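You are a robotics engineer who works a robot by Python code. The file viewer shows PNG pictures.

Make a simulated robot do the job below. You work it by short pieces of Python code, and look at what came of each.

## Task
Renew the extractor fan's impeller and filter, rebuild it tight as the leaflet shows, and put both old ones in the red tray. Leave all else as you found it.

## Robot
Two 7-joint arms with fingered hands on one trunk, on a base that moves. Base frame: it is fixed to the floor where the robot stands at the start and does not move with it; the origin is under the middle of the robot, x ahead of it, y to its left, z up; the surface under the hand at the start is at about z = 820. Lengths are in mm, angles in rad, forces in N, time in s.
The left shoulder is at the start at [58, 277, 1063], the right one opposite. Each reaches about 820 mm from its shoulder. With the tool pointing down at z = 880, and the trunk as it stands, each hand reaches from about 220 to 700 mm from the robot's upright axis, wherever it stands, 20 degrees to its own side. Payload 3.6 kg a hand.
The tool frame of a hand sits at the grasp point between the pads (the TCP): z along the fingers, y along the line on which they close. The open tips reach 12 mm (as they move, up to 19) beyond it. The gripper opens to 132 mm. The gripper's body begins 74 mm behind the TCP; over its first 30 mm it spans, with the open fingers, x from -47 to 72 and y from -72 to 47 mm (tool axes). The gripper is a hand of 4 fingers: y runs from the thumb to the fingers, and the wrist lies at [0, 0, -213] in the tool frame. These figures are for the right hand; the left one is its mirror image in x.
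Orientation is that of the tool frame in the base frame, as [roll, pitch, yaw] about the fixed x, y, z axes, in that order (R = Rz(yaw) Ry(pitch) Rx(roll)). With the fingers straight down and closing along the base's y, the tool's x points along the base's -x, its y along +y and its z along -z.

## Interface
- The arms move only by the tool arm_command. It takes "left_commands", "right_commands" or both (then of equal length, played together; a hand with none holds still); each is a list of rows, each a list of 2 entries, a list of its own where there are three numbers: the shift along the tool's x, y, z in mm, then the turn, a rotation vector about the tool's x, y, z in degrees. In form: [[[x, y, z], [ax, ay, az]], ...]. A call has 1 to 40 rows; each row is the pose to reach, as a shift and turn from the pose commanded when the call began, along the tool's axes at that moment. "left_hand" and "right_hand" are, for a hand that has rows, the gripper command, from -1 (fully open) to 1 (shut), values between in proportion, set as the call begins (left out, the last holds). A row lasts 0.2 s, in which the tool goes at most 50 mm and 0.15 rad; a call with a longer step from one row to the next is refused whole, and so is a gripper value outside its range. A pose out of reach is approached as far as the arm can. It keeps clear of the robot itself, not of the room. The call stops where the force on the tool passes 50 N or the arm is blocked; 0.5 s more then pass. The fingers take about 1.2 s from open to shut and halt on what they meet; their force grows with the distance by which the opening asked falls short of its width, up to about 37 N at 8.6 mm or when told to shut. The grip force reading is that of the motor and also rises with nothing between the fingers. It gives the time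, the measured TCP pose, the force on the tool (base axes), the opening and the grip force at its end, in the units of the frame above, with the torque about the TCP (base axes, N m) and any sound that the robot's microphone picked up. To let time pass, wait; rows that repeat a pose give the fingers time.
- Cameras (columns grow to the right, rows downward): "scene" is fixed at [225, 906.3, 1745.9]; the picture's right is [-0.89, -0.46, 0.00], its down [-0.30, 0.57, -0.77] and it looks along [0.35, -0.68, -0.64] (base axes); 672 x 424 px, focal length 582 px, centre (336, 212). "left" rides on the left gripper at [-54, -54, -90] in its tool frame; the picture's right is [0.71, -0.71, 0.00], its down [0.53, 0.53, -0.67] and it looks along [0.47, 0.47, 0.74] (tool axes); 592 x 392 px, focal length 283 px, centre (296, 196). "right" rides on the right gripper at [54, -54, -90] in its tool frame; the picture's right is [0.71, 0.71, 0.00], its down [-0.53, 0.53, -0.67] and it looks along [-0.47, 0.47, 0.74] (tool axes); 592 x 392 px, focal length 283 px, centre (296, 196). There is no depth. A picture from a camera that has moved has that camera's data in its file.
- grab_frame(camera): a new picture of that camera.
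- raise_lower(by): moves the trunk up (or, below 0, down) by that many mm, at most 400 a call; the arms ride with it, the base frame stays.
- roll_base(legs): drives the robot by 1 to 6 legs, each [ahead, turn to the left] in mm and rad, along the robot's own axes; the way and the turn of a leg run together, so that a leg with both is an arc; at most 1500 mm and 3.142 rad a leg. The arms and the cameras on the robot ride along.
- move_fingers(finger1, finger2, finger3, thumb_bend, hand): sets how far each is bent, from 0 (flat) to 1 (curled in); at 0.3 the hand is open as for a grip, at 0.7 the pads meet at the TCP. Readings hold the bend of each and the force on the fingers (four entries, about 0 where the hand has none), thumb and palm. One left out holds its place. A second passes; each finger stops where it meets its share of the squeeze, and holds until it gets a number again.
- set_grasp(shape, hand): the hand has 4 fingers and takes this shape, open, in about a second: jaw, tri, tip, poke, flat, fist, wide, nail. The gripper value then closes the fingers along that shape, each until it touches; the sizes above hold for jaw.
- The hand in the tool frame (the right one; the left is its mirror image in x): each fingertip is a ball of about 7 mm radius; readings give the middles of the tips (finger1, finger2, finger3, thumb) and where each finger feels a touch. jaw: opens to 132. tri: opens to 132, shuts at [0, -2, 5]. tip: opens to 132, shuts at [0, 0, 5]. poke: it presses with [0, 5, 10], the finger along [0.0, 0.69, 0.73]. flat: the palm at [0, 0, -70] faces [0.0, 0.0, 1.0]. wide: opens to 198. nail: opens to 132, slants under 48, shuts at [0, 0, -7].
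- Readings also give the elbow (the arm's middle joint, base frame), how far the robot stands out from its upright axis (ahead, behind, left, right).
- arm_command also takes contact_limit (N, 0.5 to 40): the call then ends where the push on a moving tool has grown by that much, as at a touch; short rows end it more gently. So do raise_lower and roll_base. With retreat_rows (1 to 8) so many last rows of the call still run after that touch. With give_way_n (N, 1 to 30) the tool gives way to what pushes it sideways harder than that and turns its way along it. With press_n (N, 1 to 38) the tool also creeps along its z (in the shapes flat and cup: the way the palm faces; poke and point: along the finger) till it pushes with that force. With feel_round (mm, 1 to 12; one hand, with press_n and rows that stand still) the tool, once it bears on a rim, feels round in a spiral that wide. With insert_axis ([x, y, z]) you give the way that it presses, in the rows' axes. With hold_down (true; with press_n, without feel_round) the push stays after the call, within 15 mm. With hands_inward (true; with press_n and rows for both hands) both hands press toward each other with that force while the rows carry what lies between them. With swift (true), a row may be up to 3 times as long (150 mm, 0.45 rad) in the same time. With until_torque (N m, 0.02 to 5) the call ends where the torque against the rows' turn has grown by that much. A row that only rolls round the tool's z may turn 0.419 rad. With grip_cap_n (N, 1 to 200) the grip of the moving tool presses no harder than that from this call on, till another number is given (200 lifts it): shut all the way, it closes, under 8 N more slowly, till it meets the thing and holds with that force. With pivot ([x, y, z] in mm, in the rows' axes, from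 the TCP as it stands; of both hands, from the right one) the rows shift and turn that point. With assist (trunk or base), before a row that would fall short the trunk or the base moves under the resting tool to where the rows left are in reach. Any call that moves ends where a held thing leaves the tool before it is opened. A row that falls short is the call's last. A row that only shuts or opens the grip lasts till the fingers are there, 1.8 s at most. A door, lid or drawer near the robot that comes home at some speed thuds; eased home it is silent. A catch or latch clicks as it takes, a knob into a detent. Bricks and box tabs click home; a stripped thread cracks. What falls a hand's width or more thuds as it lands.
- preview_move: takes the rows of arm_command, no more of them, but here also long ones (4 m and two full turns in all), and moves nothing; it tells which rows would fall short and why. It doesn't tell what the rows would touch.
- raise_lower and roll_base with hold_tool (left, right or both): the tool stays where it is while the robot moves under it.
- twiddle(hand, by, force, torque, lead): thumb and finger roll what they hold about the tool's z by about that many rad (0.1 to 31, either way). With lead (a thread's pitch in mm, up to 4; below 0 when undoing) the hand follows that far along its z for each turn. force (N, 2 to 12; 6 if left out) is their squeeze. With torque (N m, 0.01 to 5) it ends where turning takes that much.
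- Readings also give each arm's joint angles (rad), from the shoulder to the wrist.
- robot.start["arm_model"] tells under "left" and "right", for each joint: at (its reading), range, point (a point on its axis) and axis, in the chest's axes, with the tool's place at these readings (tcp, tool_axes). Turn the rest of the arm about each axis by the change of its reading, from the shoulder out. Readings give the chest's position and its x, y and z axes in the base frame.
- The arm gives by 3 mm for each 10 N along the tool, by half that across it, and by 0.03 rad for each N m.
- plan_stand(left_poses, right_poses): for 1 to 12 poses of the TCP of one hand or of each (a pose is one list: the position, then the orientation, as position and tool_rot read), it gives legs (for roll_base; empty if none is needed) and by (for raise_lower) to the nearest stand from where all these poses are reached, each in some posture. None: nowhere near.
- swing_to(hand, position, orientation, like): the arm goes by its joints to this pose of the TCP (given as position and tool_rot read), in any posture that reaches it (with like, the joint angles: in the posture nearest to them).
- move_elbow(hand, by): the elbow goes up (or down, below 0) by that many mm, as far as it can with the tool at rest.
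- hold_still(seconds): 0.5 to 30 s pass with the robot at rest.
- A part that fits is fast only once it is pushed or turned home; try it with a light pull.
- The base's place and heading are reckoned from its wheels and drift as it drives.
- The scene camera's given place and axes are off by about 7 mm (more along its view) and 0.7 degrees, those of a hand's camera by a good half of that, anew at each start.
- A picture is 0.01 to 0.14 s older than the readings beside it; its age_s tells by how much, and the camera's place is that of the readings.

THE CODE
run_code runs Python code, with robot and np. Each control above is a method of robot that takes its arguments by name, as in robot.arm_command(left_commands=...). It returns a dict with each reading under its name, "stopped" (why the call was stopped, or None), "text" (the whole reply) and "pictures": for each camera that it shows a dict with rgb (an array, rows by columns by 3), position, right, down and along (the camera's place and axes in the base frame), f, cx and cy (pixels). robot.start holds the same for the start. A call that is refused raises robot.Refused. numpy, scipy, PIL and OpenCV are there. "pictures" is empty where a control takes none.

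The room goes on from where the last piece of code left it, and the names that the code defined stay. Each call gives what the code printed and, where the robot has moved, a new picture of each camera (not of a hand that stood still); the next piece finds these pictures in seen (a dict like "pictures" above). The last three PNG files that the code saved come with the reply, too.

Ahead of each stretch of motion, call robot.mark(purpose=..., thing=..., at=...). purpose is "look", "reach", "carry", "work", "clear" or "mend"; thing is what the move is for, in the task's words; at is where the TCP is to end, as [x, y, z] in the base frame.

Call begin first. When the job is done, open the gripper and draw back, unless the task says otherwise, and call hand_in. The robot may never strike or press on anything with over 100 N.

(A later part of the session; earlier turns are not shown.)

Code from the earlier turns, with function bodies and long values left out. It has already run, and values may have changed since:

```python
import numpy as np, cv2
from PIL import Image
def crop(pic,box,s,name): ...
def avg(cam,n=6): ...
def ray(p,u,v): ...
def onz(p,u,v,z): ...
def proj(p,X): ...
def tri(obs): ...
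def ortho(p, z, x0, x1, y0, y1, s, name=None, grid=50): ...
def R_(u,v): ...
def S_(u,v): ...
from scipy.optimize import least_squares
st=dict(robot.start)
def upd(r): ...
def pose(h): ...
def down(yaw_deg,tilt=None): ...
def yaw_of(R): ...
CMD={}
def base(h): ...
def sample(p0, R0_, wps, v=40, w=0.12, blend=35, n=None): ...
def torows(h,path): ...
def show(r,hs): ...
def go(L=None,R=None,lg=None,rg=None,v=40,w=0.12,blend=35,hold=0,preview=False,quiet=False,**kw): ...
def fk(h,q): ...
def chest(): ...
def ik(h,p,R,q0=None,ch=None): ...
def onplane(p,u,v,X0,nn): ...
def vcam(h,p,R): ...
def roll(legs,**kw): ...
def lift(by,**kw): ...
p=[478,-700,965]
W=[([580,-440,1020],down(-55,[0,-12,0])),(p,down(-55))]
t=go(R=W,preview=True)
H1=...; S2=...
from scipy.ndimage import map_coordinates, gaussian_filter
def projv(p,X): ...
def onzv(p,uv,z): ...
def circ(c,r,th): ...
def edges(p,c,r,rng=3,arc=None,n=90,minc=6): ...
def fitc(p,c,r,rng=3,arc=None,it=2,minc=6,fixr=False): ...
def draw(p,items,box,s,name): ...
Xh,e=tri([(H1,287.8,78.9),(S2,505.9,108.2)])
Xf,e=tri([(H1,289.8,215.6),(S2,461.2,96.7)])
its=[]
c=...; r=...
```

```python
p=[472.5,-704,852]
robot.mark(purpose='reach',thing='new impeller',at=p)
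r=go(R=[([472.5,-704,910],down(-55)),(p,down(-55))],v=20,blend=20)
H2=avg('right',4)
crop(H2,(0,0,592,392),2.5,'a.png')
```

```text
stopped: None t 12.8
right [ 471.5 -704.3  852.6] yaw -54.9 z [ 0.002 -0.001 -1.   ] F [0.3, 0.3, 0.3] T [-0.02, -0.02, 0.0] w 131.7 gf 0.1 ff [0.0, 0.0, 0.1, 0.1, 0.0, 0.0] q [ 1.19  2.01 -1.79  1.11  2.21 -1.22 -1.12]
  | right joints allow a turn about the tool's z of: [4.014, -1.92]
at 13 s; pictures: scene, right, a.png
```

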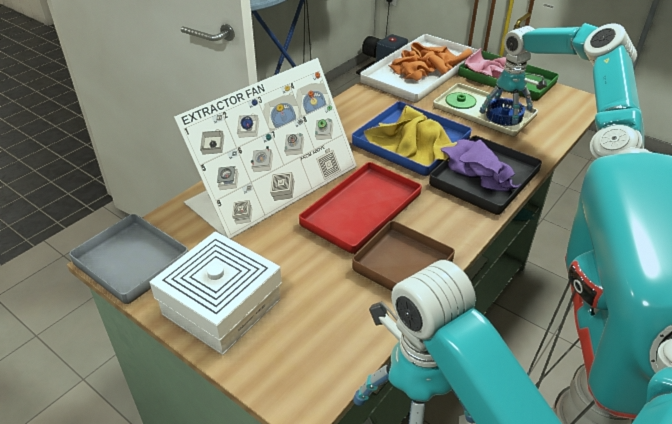

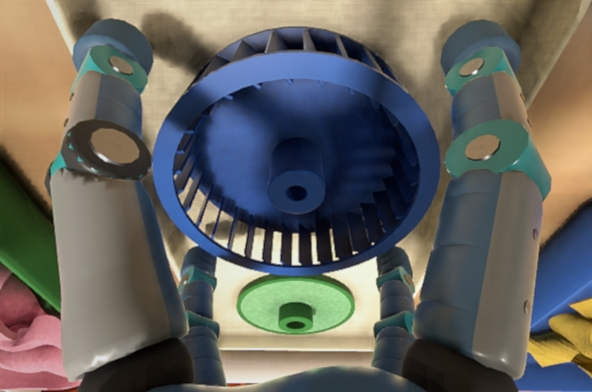

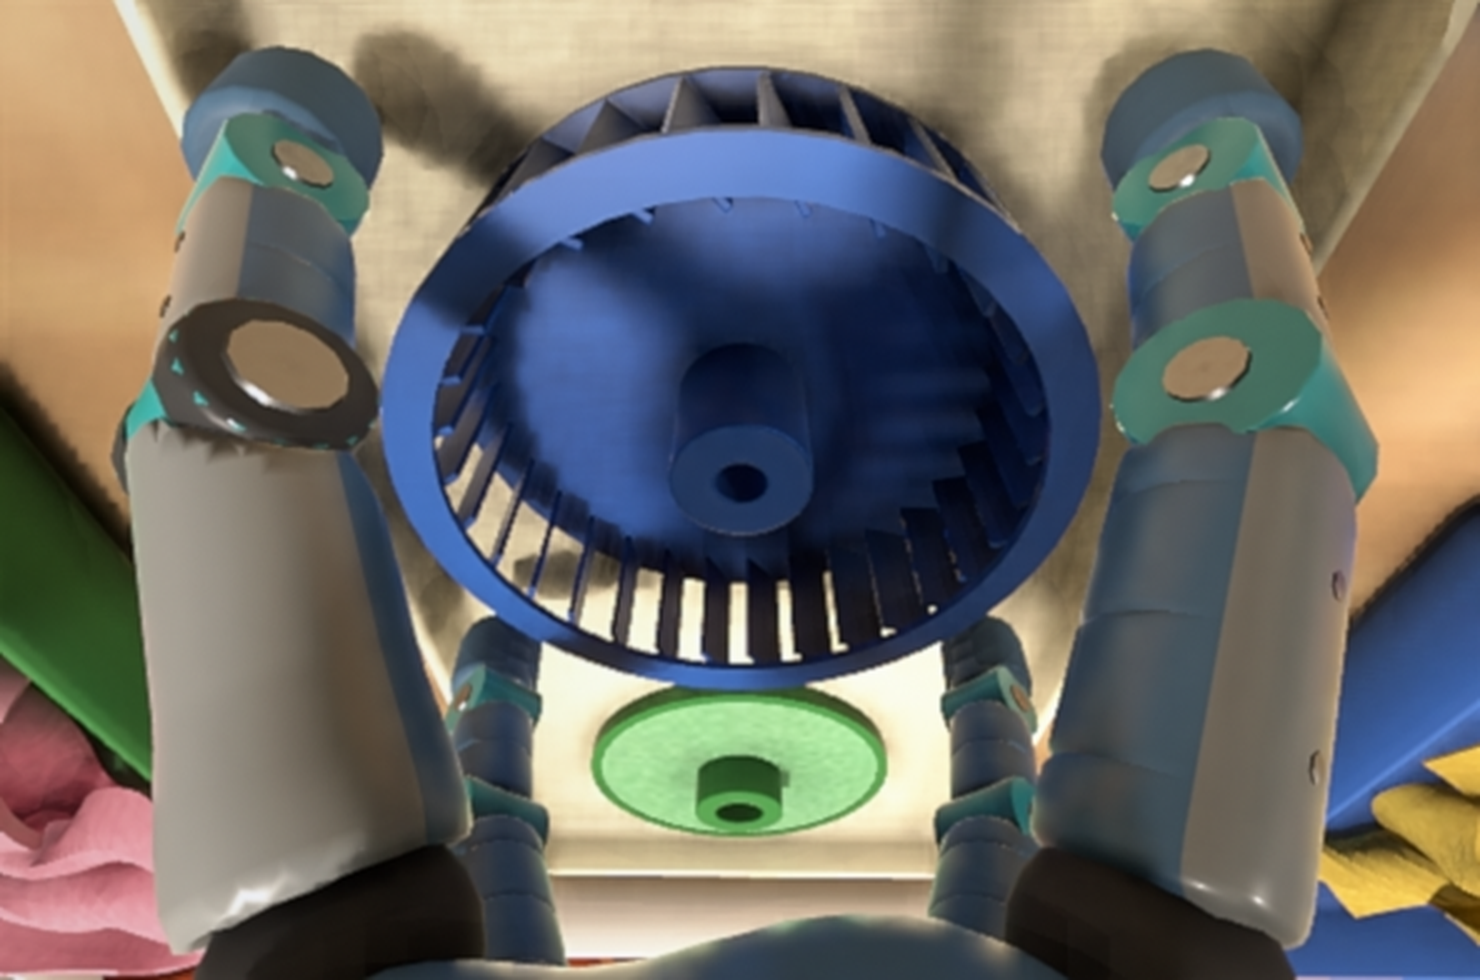

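```python
def fitmv(obs,c,r):
    # obs: list of (pic, edge pixels)
    def f(a): return np.concatenate([np.hypot(*(onzv(p,E,a[2])[:,:2]-a[:2]).T)-a[3] for p,E in obs])
    s=least_squares(f,[*c,r],loss='cauchy',f_scale=.2); return s.x.round(2),np.median(abs(s.fun)).round(2)
def ell(p,pts,z,rng=2,arc=None):
    X=onzv(p,pts,z); s=least_squares(lambda a:np.hypot(X[:,0]-a[0],X[:,1]-a[1])-a[2],[*X[:,:2].mean(0),np.ptp(X[:,0])/2])
    return fitc(p,[s.x[0],s.x[1],z],s.x[2],rng=rng,arc=arc)
def px(pts,box,s): return np.array(pts,float)/s+np.array(box[:2])
for nm,a,b,z in (('rim',[(344,300),(1070,300),(715,672)],[(383,410),(1101,410),(742,127),(742,688)],860),('hub',[(635,352),(785,352),(710,277),(710,432)],[(670,478),(813,478),(742,425),(742,535)],855),('fb',[(688,970),(750,970),(719,950),(719,990)],[(717,812),(762,812),(740,803),(740,821)],842)):
    c1,r1,E1,m1=ell(H1,px(a,(130,0),4.5),z);c2,r2,E2,m2=ell(H2,px(b,(0,0),2.5),z)
    print(nm,c1.round(1),round(r1,1),c2.round(1),round(r2,1),fitmv([(H1,E1),(H2,E2)],c1,r1))
def grip(h,g,n=1,**kw):
    a={h+'_commands':[[[0,0,0],[0,0,0]]]*n,h+'_hand':g}
    r=upd(robot.arm_command(**a,**kw)); show(r,[h]); print(st[h+'_fingertips'])
    if 'press_n' in kw or r.get('stopped'): CMD[h]=None
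    return r
grip('right',1,grip_cap_n=18)
if st['right_grip_width']>90:
    robot.mark(purpose='carry',thing='new impeller',at=[472,-704,900])
    go(R=[([472.5,-704,905],None)],v=20)
```

```text
rim [ 471.9 -704.2  860. ] 55.2 [ 472.1 -705.3  860. ] 54.9 (array([ 471.7 , -704.19,  860.67,   54.95]), np.float64(0.14))
hub [ 472.1 -704.2  855. ] 11.7 [ 473.5 -705.4  855. ] 12.2 (array([ 471.27, -704.13,  857.24,   11.57]), np.float64(0.18))
fb [ 622.6 -731.2  842. ] 7.5 [ 627.  -733.1  842. ] 7.4 (array([ 618.97, -730.65,  845.54,    7.27]), np.float64(0.29))
stopped: None t 14.5
right [ 471.9 -704.2  852.7] yaw -54.9 z [ 0.002 -0.001 -1.   ] F [-0.3, -0.7, -0.6] T [-0.02, 0.04, 0.01] w 105.9 gf 18.0 ff [12.7, 12.8, 12.7, 0.0, 11.3, 0.0] q [ 1.19  2.01 -1.79  1.11  2.21 -1.22 -1.12]
  | right joints allow a turn about the tool's z of: [4.014, -1.92]
[[58.4, 0.2, 5.7], [-0.2, 57.5, 6.0], [-58.3, 0.8, 6.4], [0.4, -57.8, 6.3]]
stopped: None t 15.9
right [ 470.7 -703.2  908.5] yaw -54.9 z [ 0.002 -0.001 -1.   ] F [-0.1, 0.4, -0.7] T [0.0, -0.02, -0.03] w 102.2 gf 18.5 ff [15.2, 15.3, 15.7, 0.1, 14.0, 0.1] q [ 1.23  2.06 -1.65  1.09  2.11 -1.39 -1.09]
  | right joints allow a turn about the tool's z of: [4.014, -1.92]
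at 16 s; pictures: scene, right
```

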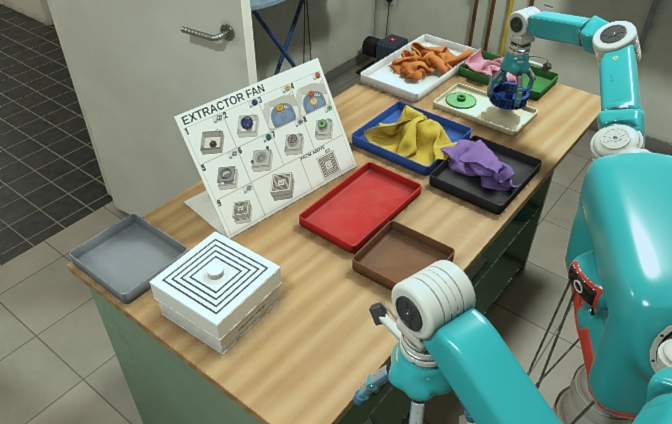

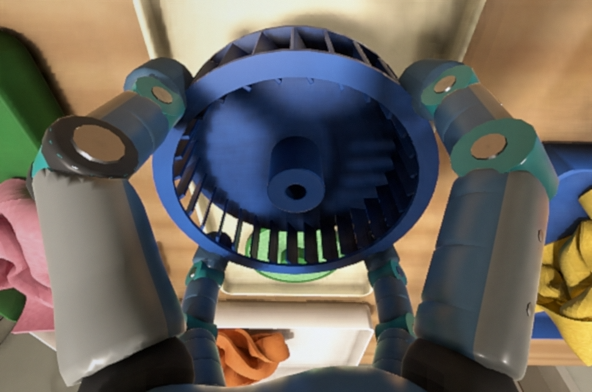

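```python
def rob(p):
    x,y,h=st['robot x, y, heading']; return np.array([x+np.cos(h)*p[0]-np.sin(h)*p[1],y+np.sin(h)*p[0]+np.cos(h)*p[1],p[2]])
def hd(): return np.degrees(st['robot x, y, heading'][2])
p=rob([370,-300,1010])
W=[([468,-680,985],down(-52)),(p,down(hd()-35))]
t=go(R=W,preview=True)
if 'every row' in t:
    robot.mark(purpose='carry',thing='new impeller',at=p.tolist())
    go(R=W,blend=60)
    robot.mark(purpose='reach',thing='new filter',at=[620,-731,920])
    roll([[0,-1.752-st['robot x, y, heading'][2]],[300,0]])
```

```text
every row is in reach
right fingertips at the last pose, as now bent (base frame): [[412.0, -170.0, 1005.0], [483.0, -134.0, 1005.0], [520.0, -205.0, 1005.0], [449.0, -242.0, 1005.0]]
stopped: None t 19.6
right [ 465.  -186.8 1010.1] yaw -17.5 z [-0.002 -0.008 -1.   ] F [0.3, -0.1, 0.0] T [0.01, 0.04, 0.01] w 101.8 gf 18.4 ff [14.6, 15.0, 15.4, 0.0, 13.7, 0.1] q [ 1.62  1.44 -1.01  2.09  2.   -1.78  0.12]
  | right joints allow a turn about the tool's z of: [2.967, -3.142]
stopped: None t 27.3
left [ 310.2 -808.7 1047.8] yaw -100.6 z [ 0.002  0.002 -1.   ] F [1.1, 1.7, -0.1] T [-0.18, 0.23, -0.03] w 131.8 gf 0.1 ff [0.0, 0.0, 0.0, 0.1, 0.1, 0.0] q [ 1.46  1.39 -0.77  1.74 -1.29  2.02 -0.79]
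right [-338.2 -624.1 1010.9] yaw -135.5 z [-0.003  0.003 -1.   ] F [2.2, -2.4, -0.7] T [0.14, 0.12, 0.03] w 101.7 gf 18.1 ff [14.5, 15.7, 16.4, 0.1, 13.5, 0.0] q [ 1.61  1.45 -1.01  2.09  2.   -1.78  0.11]
[23.2, -316.2, -1.761] [511.0, 256.0, 601.0, 598.0]
at 27 s; pictures: scene, right, left
```

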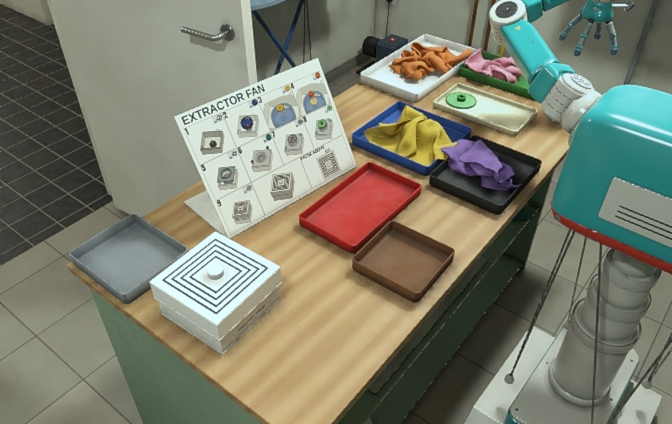

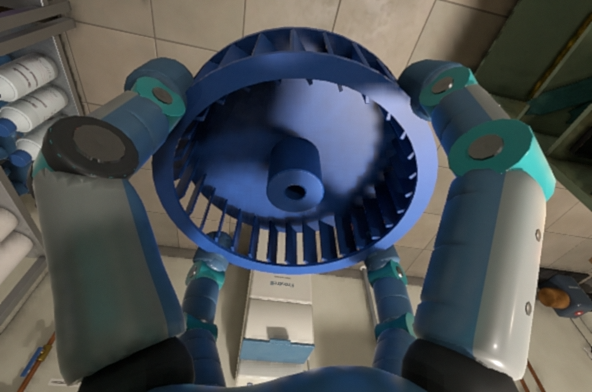

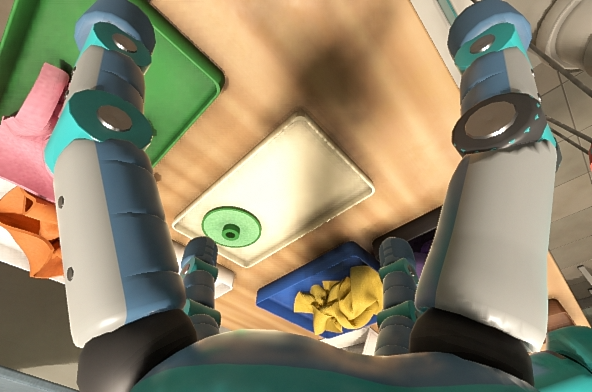

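```python
G1=avg('left',4); S3=avg('scene',4)
crop(G1,(190,190,280,260),12,'a.png')
print(onz(G1,230.3,235,845), onz(G1,231,226,830))
for y in (-100,-80,-55):
    print(y,ik('left',[620,-731,840],down(y)))
ortho(S3,250,-400,600,-900,300,0.9,'b.png',100)
```

```text
[ 593.7389523  -741.42030541  845.        ] [ 590.40014384 -744.59674743  830.        ]
-100 (array([ 1.04784912,  2.04290391, -1.45412463,  1.64859109, -1.17304792,
        1.13828467, -1.78443477]), np.float64(0.0010029549114615737))
-80 (array([ 1.03839268,  2.04303395, -1.44582428,  1.64856469, -1.17132067,
        1.13721648, -1.43581649]), np.float64(0.0008746605730149436))
-55 (array([ 1.02637286,  2.04319015, -1.43526752,  1.64849344, -1.16912186,
        1.13586982, -1.00006191]), np.float64(0.000762655759344238))
at 27 s; pictures: a.png, b.png
```

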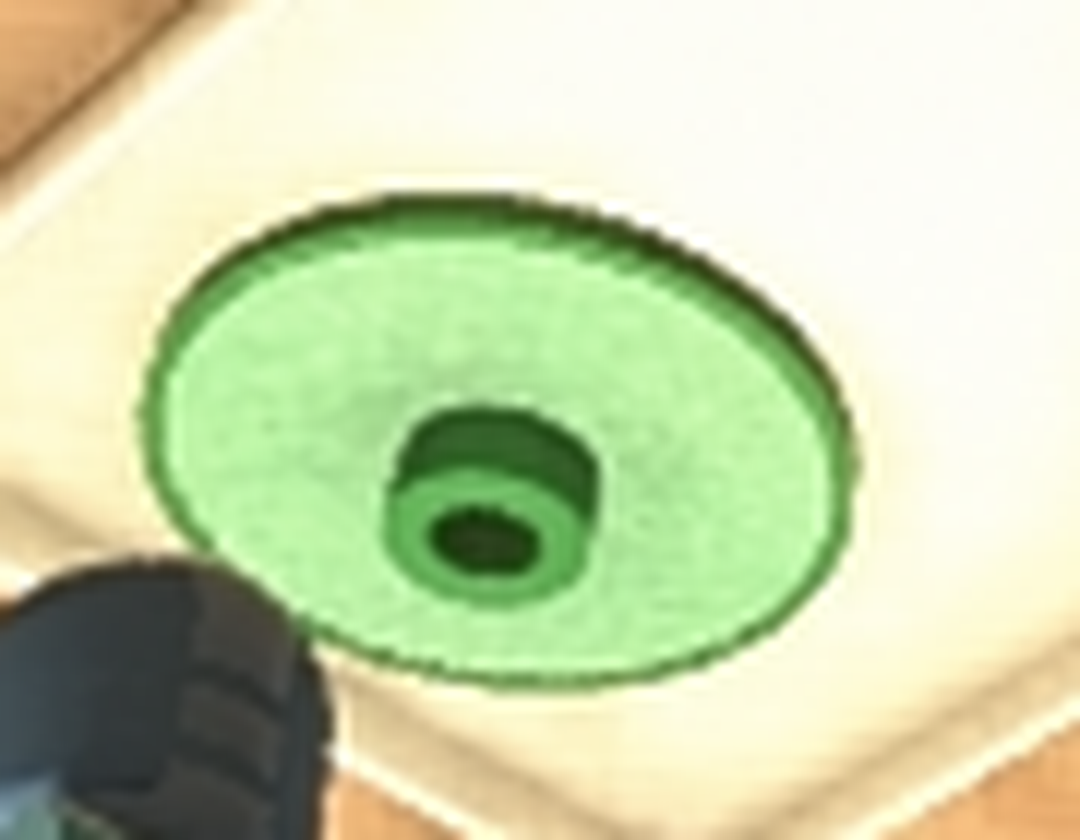

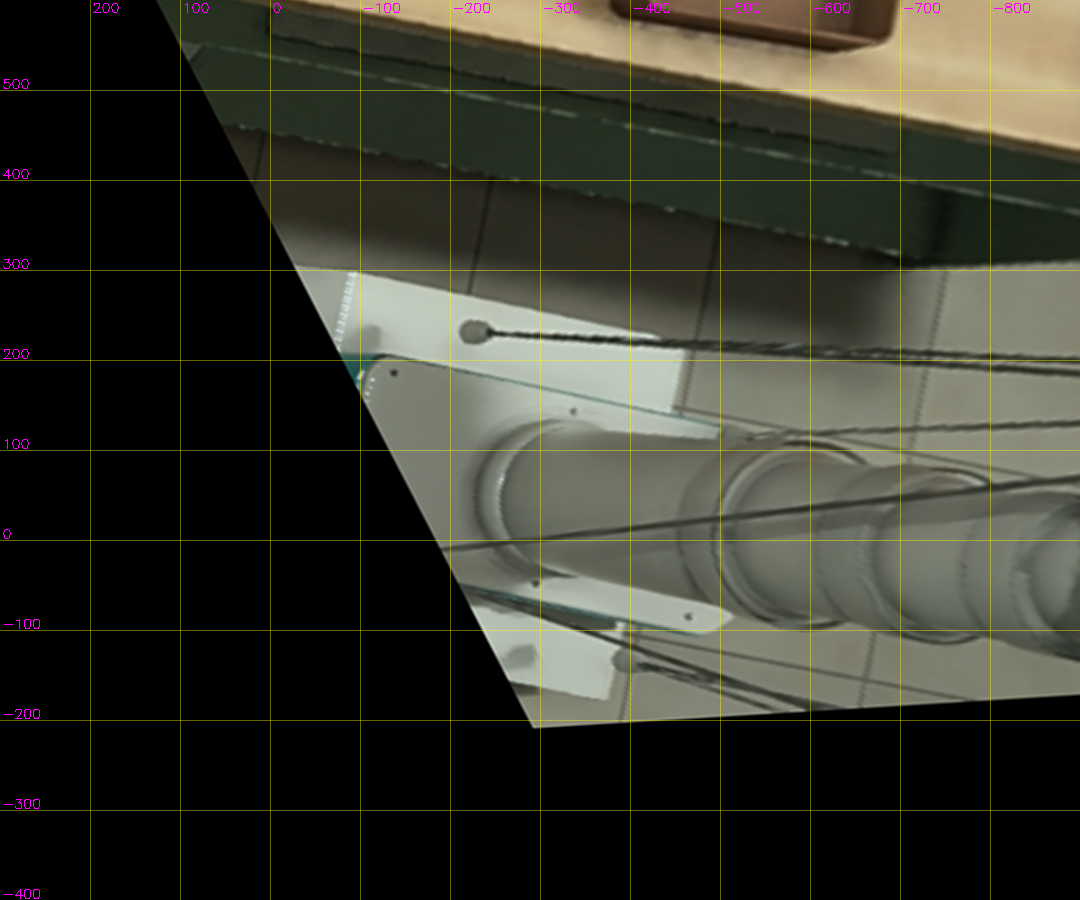

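```python
p=[592,-743,905]
W=[([560,-750,960],down(-95)),(p,down(-95))]
t=go(L=W,preview=True)
if 'every row' in t:
    robot.mark(purpose='reach',thing='new filter',at=p)
    go(L=W,lg=0.2,blend=60)
    print(st['left_fingertips'])
    G2=avg('left',4)
    crop(G2,(0,0,592,392),2.5,'a.png')
```

```text
every row is in reach
left fingertips at the last pose, as now bent (base frame): [[587.0, -815.0, 901.0], [666.0, -749.0, 901.0], [600.0, -670.0, 901.0], [521.0, -736.0, 901.0]]
stopped: None t 29.8
left [ 592.6 -740.3  903.4] yaw -94.9 z [-0.003  0.    -1.   ] F [-0.3, 0.5, -0.3] T [-0.01, -0.01, -0.04] w 52.4 gf 0.1 ff [0.1, 0.1, 0.0, 0.1, 0.0, 0.0] q [ 1.01  2.09 -1.22  1.69 -1.16  1.32 -1.62]
  | left joints allow a turn about the tool's z of: [1.396, -4.538]
[[-33.5, 0.2, 5.3], [-0.6, 33.0, 5.4], [33.2, 0.7, 5.7], [0.1, -33.2, 5.0]]
at 30 s; pictures: scene, left, a.png
```

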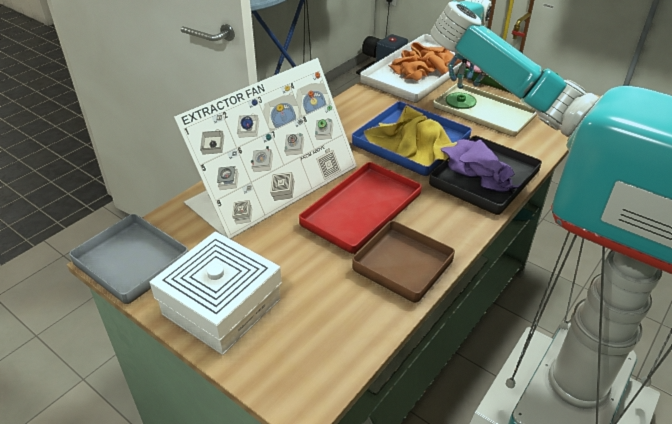

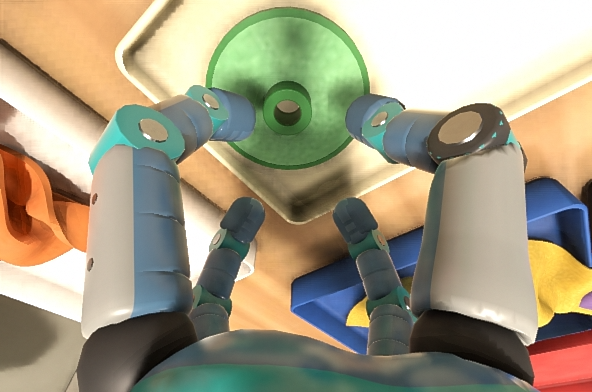

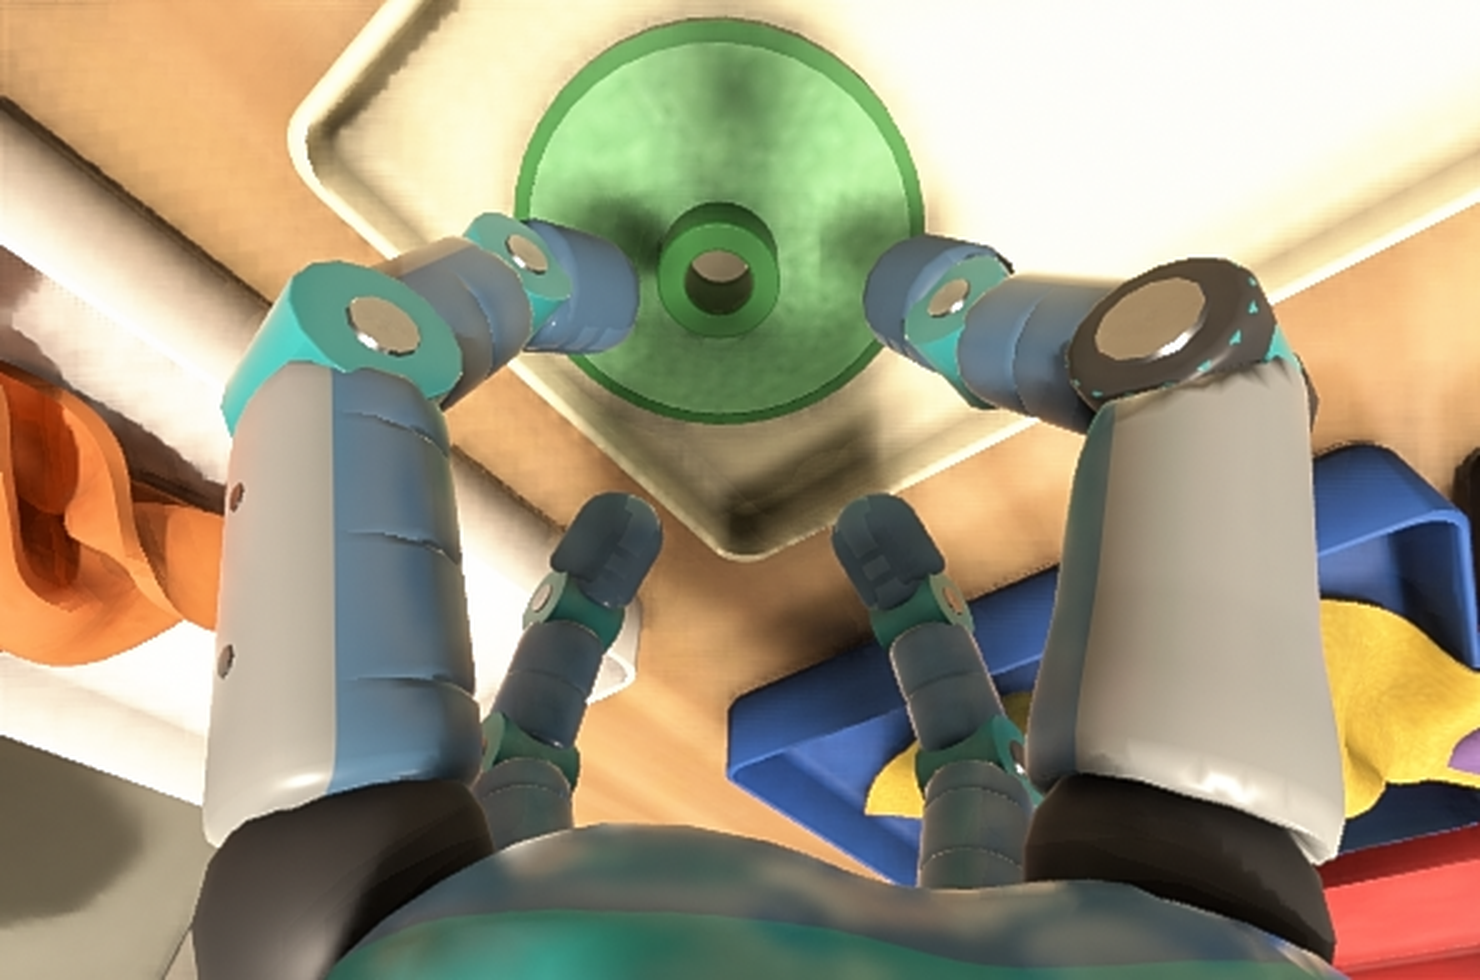

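```python
for nm,a,b,z in (('knob',[(388,520),(590,545),(490,605),(480,468)],[(660,280),(779,280),(719,222),(719,337)],843),('pad',[(165,415),(830,490),(450,235),(540,675)],[(531,200),(908,200),(720,41),(720,412)],829)):
    c1,r1,E1,m1=ell(G1,px(a,(190,190),12),z,rng=1.2);c2,r2,E2,m2=ell(G2,px(b,(0,0),2.5),z)
    print(nm,c1.round(1),round(r1,1),c2.round(1),round(r2,1),fitmv([(G1,E1),(G2,E2)],c1,r1))
pL,RL=pose('left')
print('cam in tool',RL.inv().apply(np.array(G2['position'])-pL))
print(projv(G2,pL+RL.apply(np.array(st['left_fingertips'])))*2.5)
print(onz(G1,303,113,838),onz(G1,375,190,838),onz(G1,244,273,838),onz(G1,172,226,838))
print(onz(H1,130+430/4.5,1100/4.5,838),onz(H1,130+1025/4.5,1108/4.5,838),onz(H1,130+178/4.5,0,838),onz(H1,130+1322/4.5,0,838))
```

```text
knob [ 596.1 -740.3  843. ] 13.9 [ 593.8 -745.3  843. ] 13.9 (array([ 593.45, -741.31,  845.26,   13.8 ]), np.float64(0.78))
pad [ 597.9 -739.8  829. ] 44.9 [ 594.2 -745.   829. ] 45.1 (array([ 590.46, -742.32,  835.58,   43.95]), np.float64(0.62))
cam in tool [-52.93711687 -52.73728343 -89.46357133]
[[578.93202786 318.19560265]
 [615.79145686 537.02441677]
 [858.27203467 539.99964702]
 [899.18000494 320.56501265]]
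[ 362.8314527  -763.72720006  838.        ] [ 399.41491604 -614.31607305  838.        ] [ 688.32615314 -669.09352958  838.        ] [ 633.93358119 -824.00697999  838.        ]
[ 663.2165627  -820.28561139  838.        ] [ 695.31094633 -657.99953148  838.        ] [ 415.51382963 -771.53204456  838.        ] [ 443.67248078 -609.02614699  838.        ]
at 30 s; pictures: none, as the robot has not moved
```

```python
p=[595,-746.5,844.5]
robot.mark(purpose='reach',thing='new filter',at=p)
r=go(L=[([595,-746.5,870],down(-95)),(p,down(-95))],v=15,blend=15)
G3=avg('left',3)
grip('left',1,grip_cap_n=12)
G4=avg('left',3)
Image.fromarray(np.hstack([G3['rgb'][60:320,170:430],G4['rgb'][60:320,170:430]])).resize((1560,780),Image.LANCZOS).save('a.png')
```

```text
stopped: None t 32.2
left [ 594.7 -746.   847.8] yaw -94.9 z [-0.002  0.002 -1.   ] F [-0.1, 1.0, -0.9] T [0.01, 0.02, -0.01] w 52.5 gf 0.1 ff [0.1, 0.0, 0.1, 0.0, 0.0, 0.0] q [ 0.94  2.02 -1.28  1.68 -1.18  1.17 -1.61]
  | left joints allow a turn about the tool's z of: [1.396, -4.538]
stopped: None t 33.9
left [ 594.9 -746.   847.8] yaw -94.7 z [-0.003  0.    -1.   ] F [-0.7, 1.3, 0.8] T [-0.01, 0.01, 0.03] w 23.3 gf 12.0 ff [8.8, 9.3, 9.1, 0.1, 9.1, 0.0] q [ 0.94  2.02 -1.28  1.68 -1.18  1.17 -1.61]
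  | left joints allow a turn about the tool's z of: [1.396, -4.538]
[[-16.8, -0.2, 4.1], [0.2, 17.3, 4.7], [17.8, 0.8, 4.6], [-0.2, -16.3, 4.5]]
at 34 s; pictures: scene, left, a.png
```

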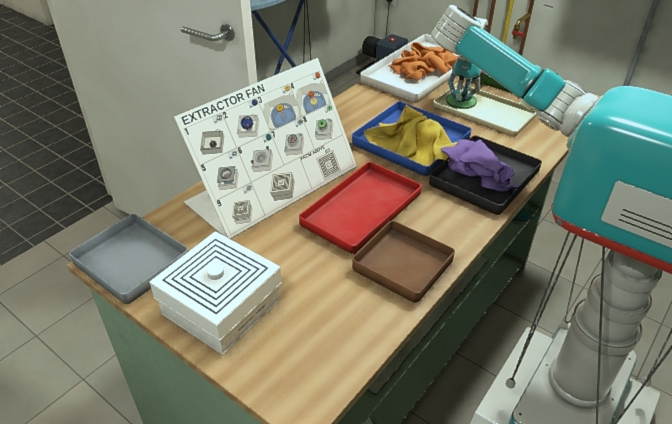

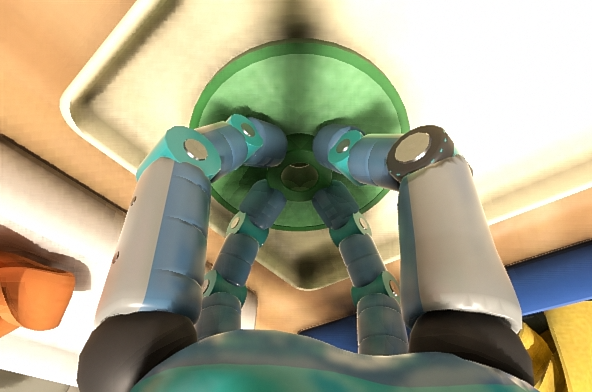

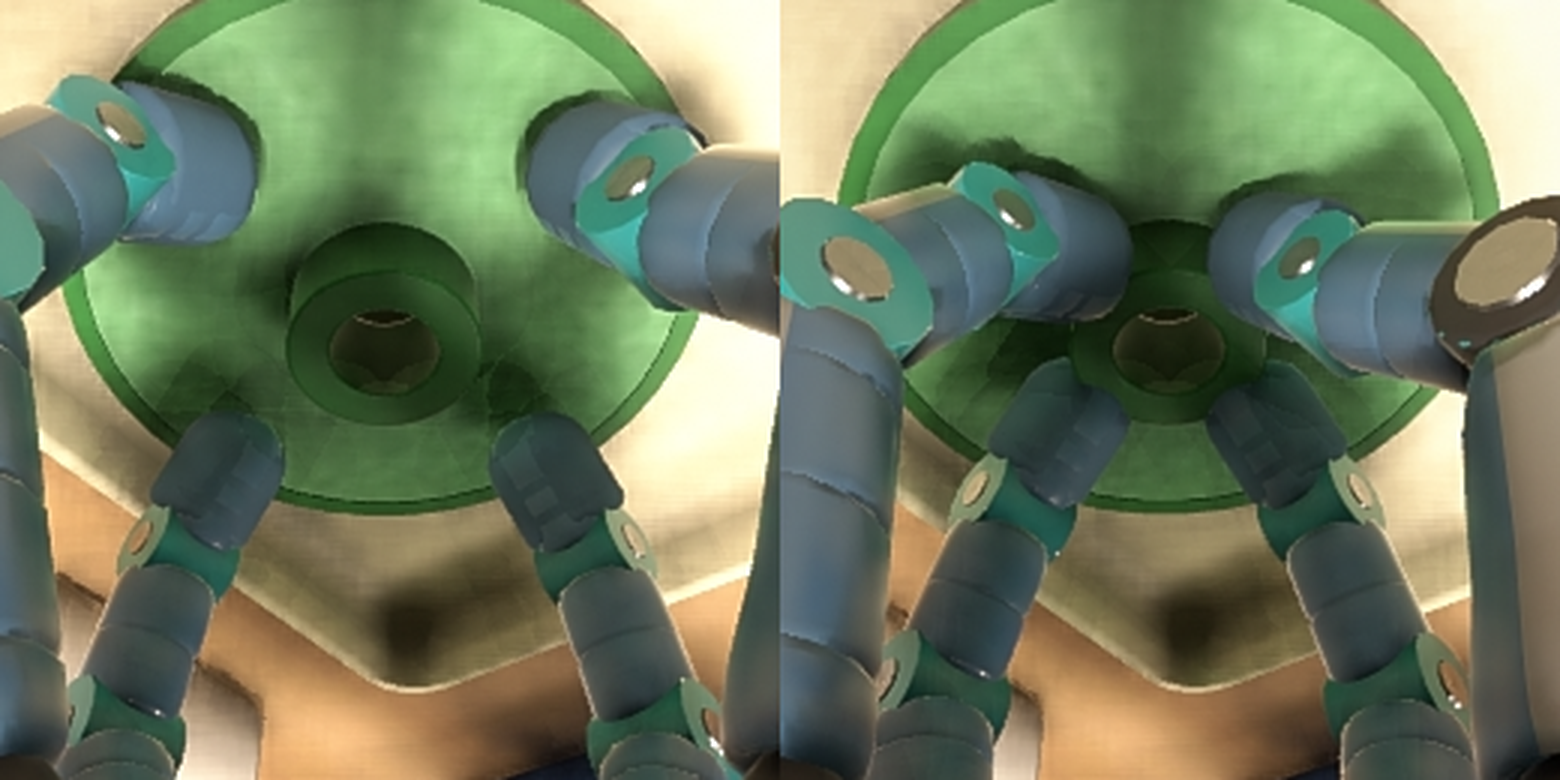

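```python
robot.mark(purpose='carry',thing='new filter',at=[595,-746,900])
r=go(L=[([595,-746.5,900],None)],v=18)
print(st['left_fingertips'])
G5=avg('left',3)
Image.fromarray(np.hstack([G4['rgb'][20:280,170:430],G5['rgb'][20:280,170:430]])).resize((1560,780),Image.LANCZOS).save('a.png')
```

```text
stopped: None t 35.4
left [ 597.4 -745.7  903.9] yaw -94.9 z [-0.003  0.    -1.   ] F [0.0, -0.3, -0.5] T [0.05, -0.01, 0.0] w 22.9 gf 12.1 ff [10.1, 10.7, 10.1, 0.0, 10.7, 0.1] q [ 0.98  2.07 -1.19  1.66 -1.16  1.33 -1.63]
  | left joints allow a turn about the tool's z of: [1.396, -4.538]
[[-16.8, -0.2, 4.1], [0.2, 17.3, 4.7], [17.8, 0.8, 4.6], [-0.2, -16.3, 4.6]]
at 35 s; pictures: scene, left, a.png
```

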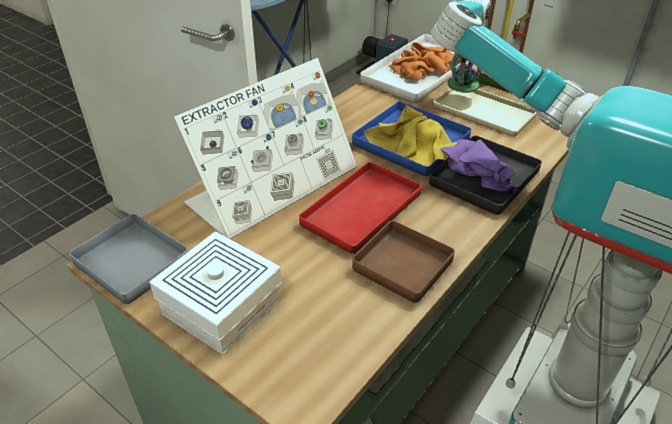

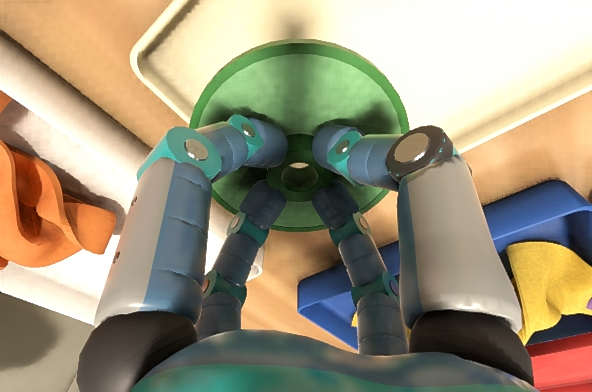

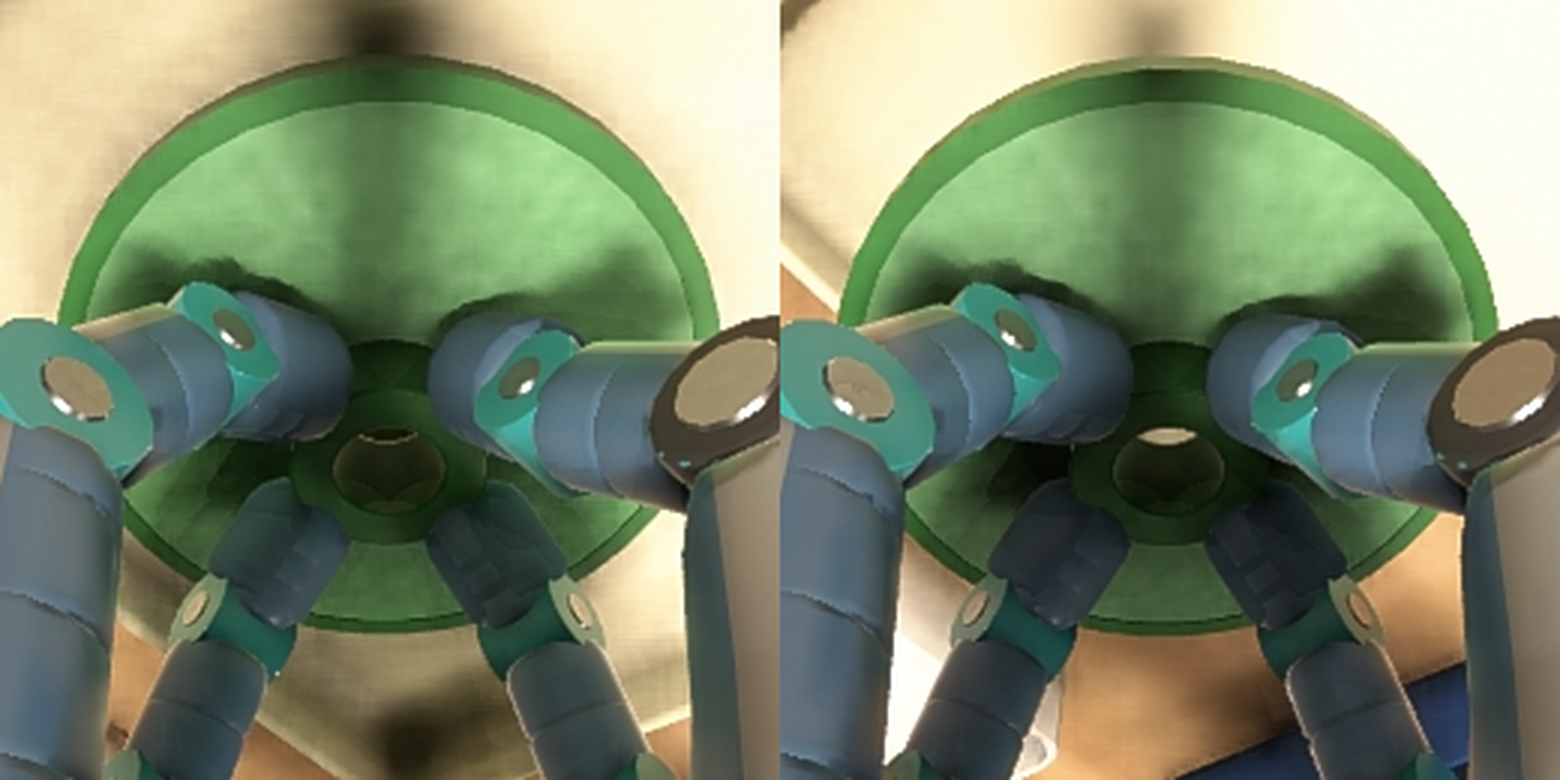

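```python
p=rob([380,290,1020])
W=[([585,-746,985],down(-95)),(p,down(hd()+10))]
t=go(L=W,preview=True)
if 'every row' in t:
    robot.mark(purpose='carry',thing='new filter',at=p.tolist())
    go(L=W,blend=60)
    robot.mark(purpose='carry',thing='new impeller and new filter',at=[1000,300,1020])
    roll([[-1280,0.03],[0,1.545]])
    T1=avg('left',2);T2=avg('right',2);S4=avg('scene',2)
```

```text
every row is in reach
left fingertips at the last pose, as now bent (base frame): [[237.0, -761.0, 1017.0], [256.0, -744.0, 1016.0], [238.0, -726.0, 1016.0], [222.0, -744.0, 1016.0]]
stopped: None t 38.5
left [ 235.8 -743.6 1021.5] yaw -90.8 z [ 0.003  0.003 -1.   ] F [-0.2, -0.1, -0.5] T [-0.02, 0.02, -0.01] w 23.0 gf 12.0 ff [10.1, 10.2, 10.2, 0.0, 10.6, 0.1] q [ 1.59  1.37 -0.93  2.04 -1.15  1.84 -0.28]
  | left joints allow a turn about the tool's z of: [2.793, -3.316]
stopped: None t 49.4
left [ 666.8 1089.6 1021.3] yaw -2.0 z [ 0.     0.004 -1.   ] F [0.2, -0.7, 0.2] T [0.01, -0.01, 0.01] w 21.3 gf 11.9 ff [10.0, 10.5, 10.1, 0.0, 11.5, 0.0] q [ 1.59  1.38 -0.92  2.04 -1.15  1.84 -0.29]
right [ 537.9  516.5 1009.7] yaw -46.8 z [-0.004 -0.005 -1.   ] F [0.0, 0.0, -0.7] T [-0.01, 0.0, -0.01] w 101.1 gf 18.2 ff [15.6, 15.4, 15.3, 0.1, 15.3, 0.0] q [ 1.62  1.44 -1.01  2.09  2.   -1.78  0.12]
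[235.5, 887.2, -0.204] [467.0, 260.0, 588.0, 596.0]
at 49 s; pictures: scene, right, left
```

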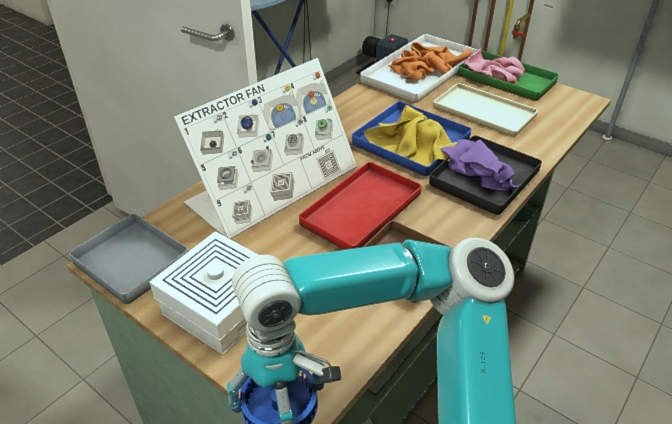

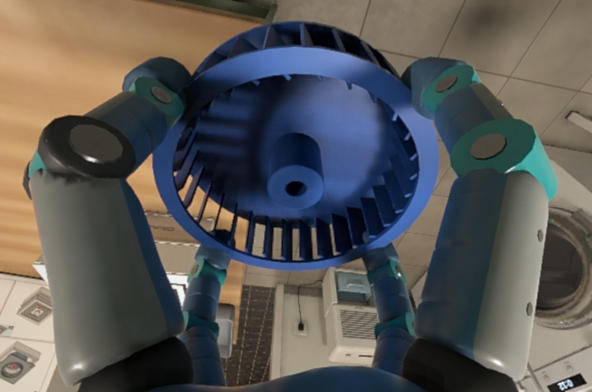

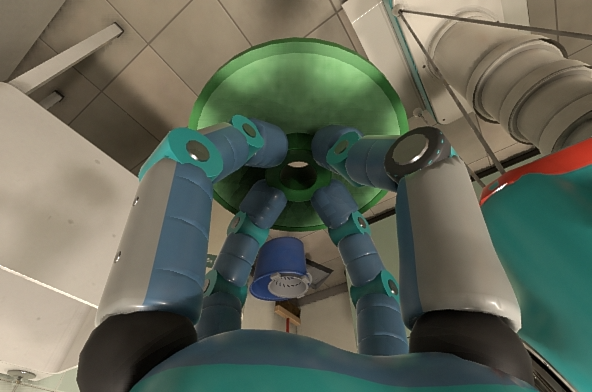

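```python
ortho(T1,0,-500,2000,0,2500,0.45,'a.png',250)
ortho(T2,0,0,2500,-200,2300,0.45,'b.png',250)
ortho(T2,820,300,1500,-200,1000,0.9,'c.png',100)
```

```text
at 49 s; pictures: a.png, b.png, c.png
```

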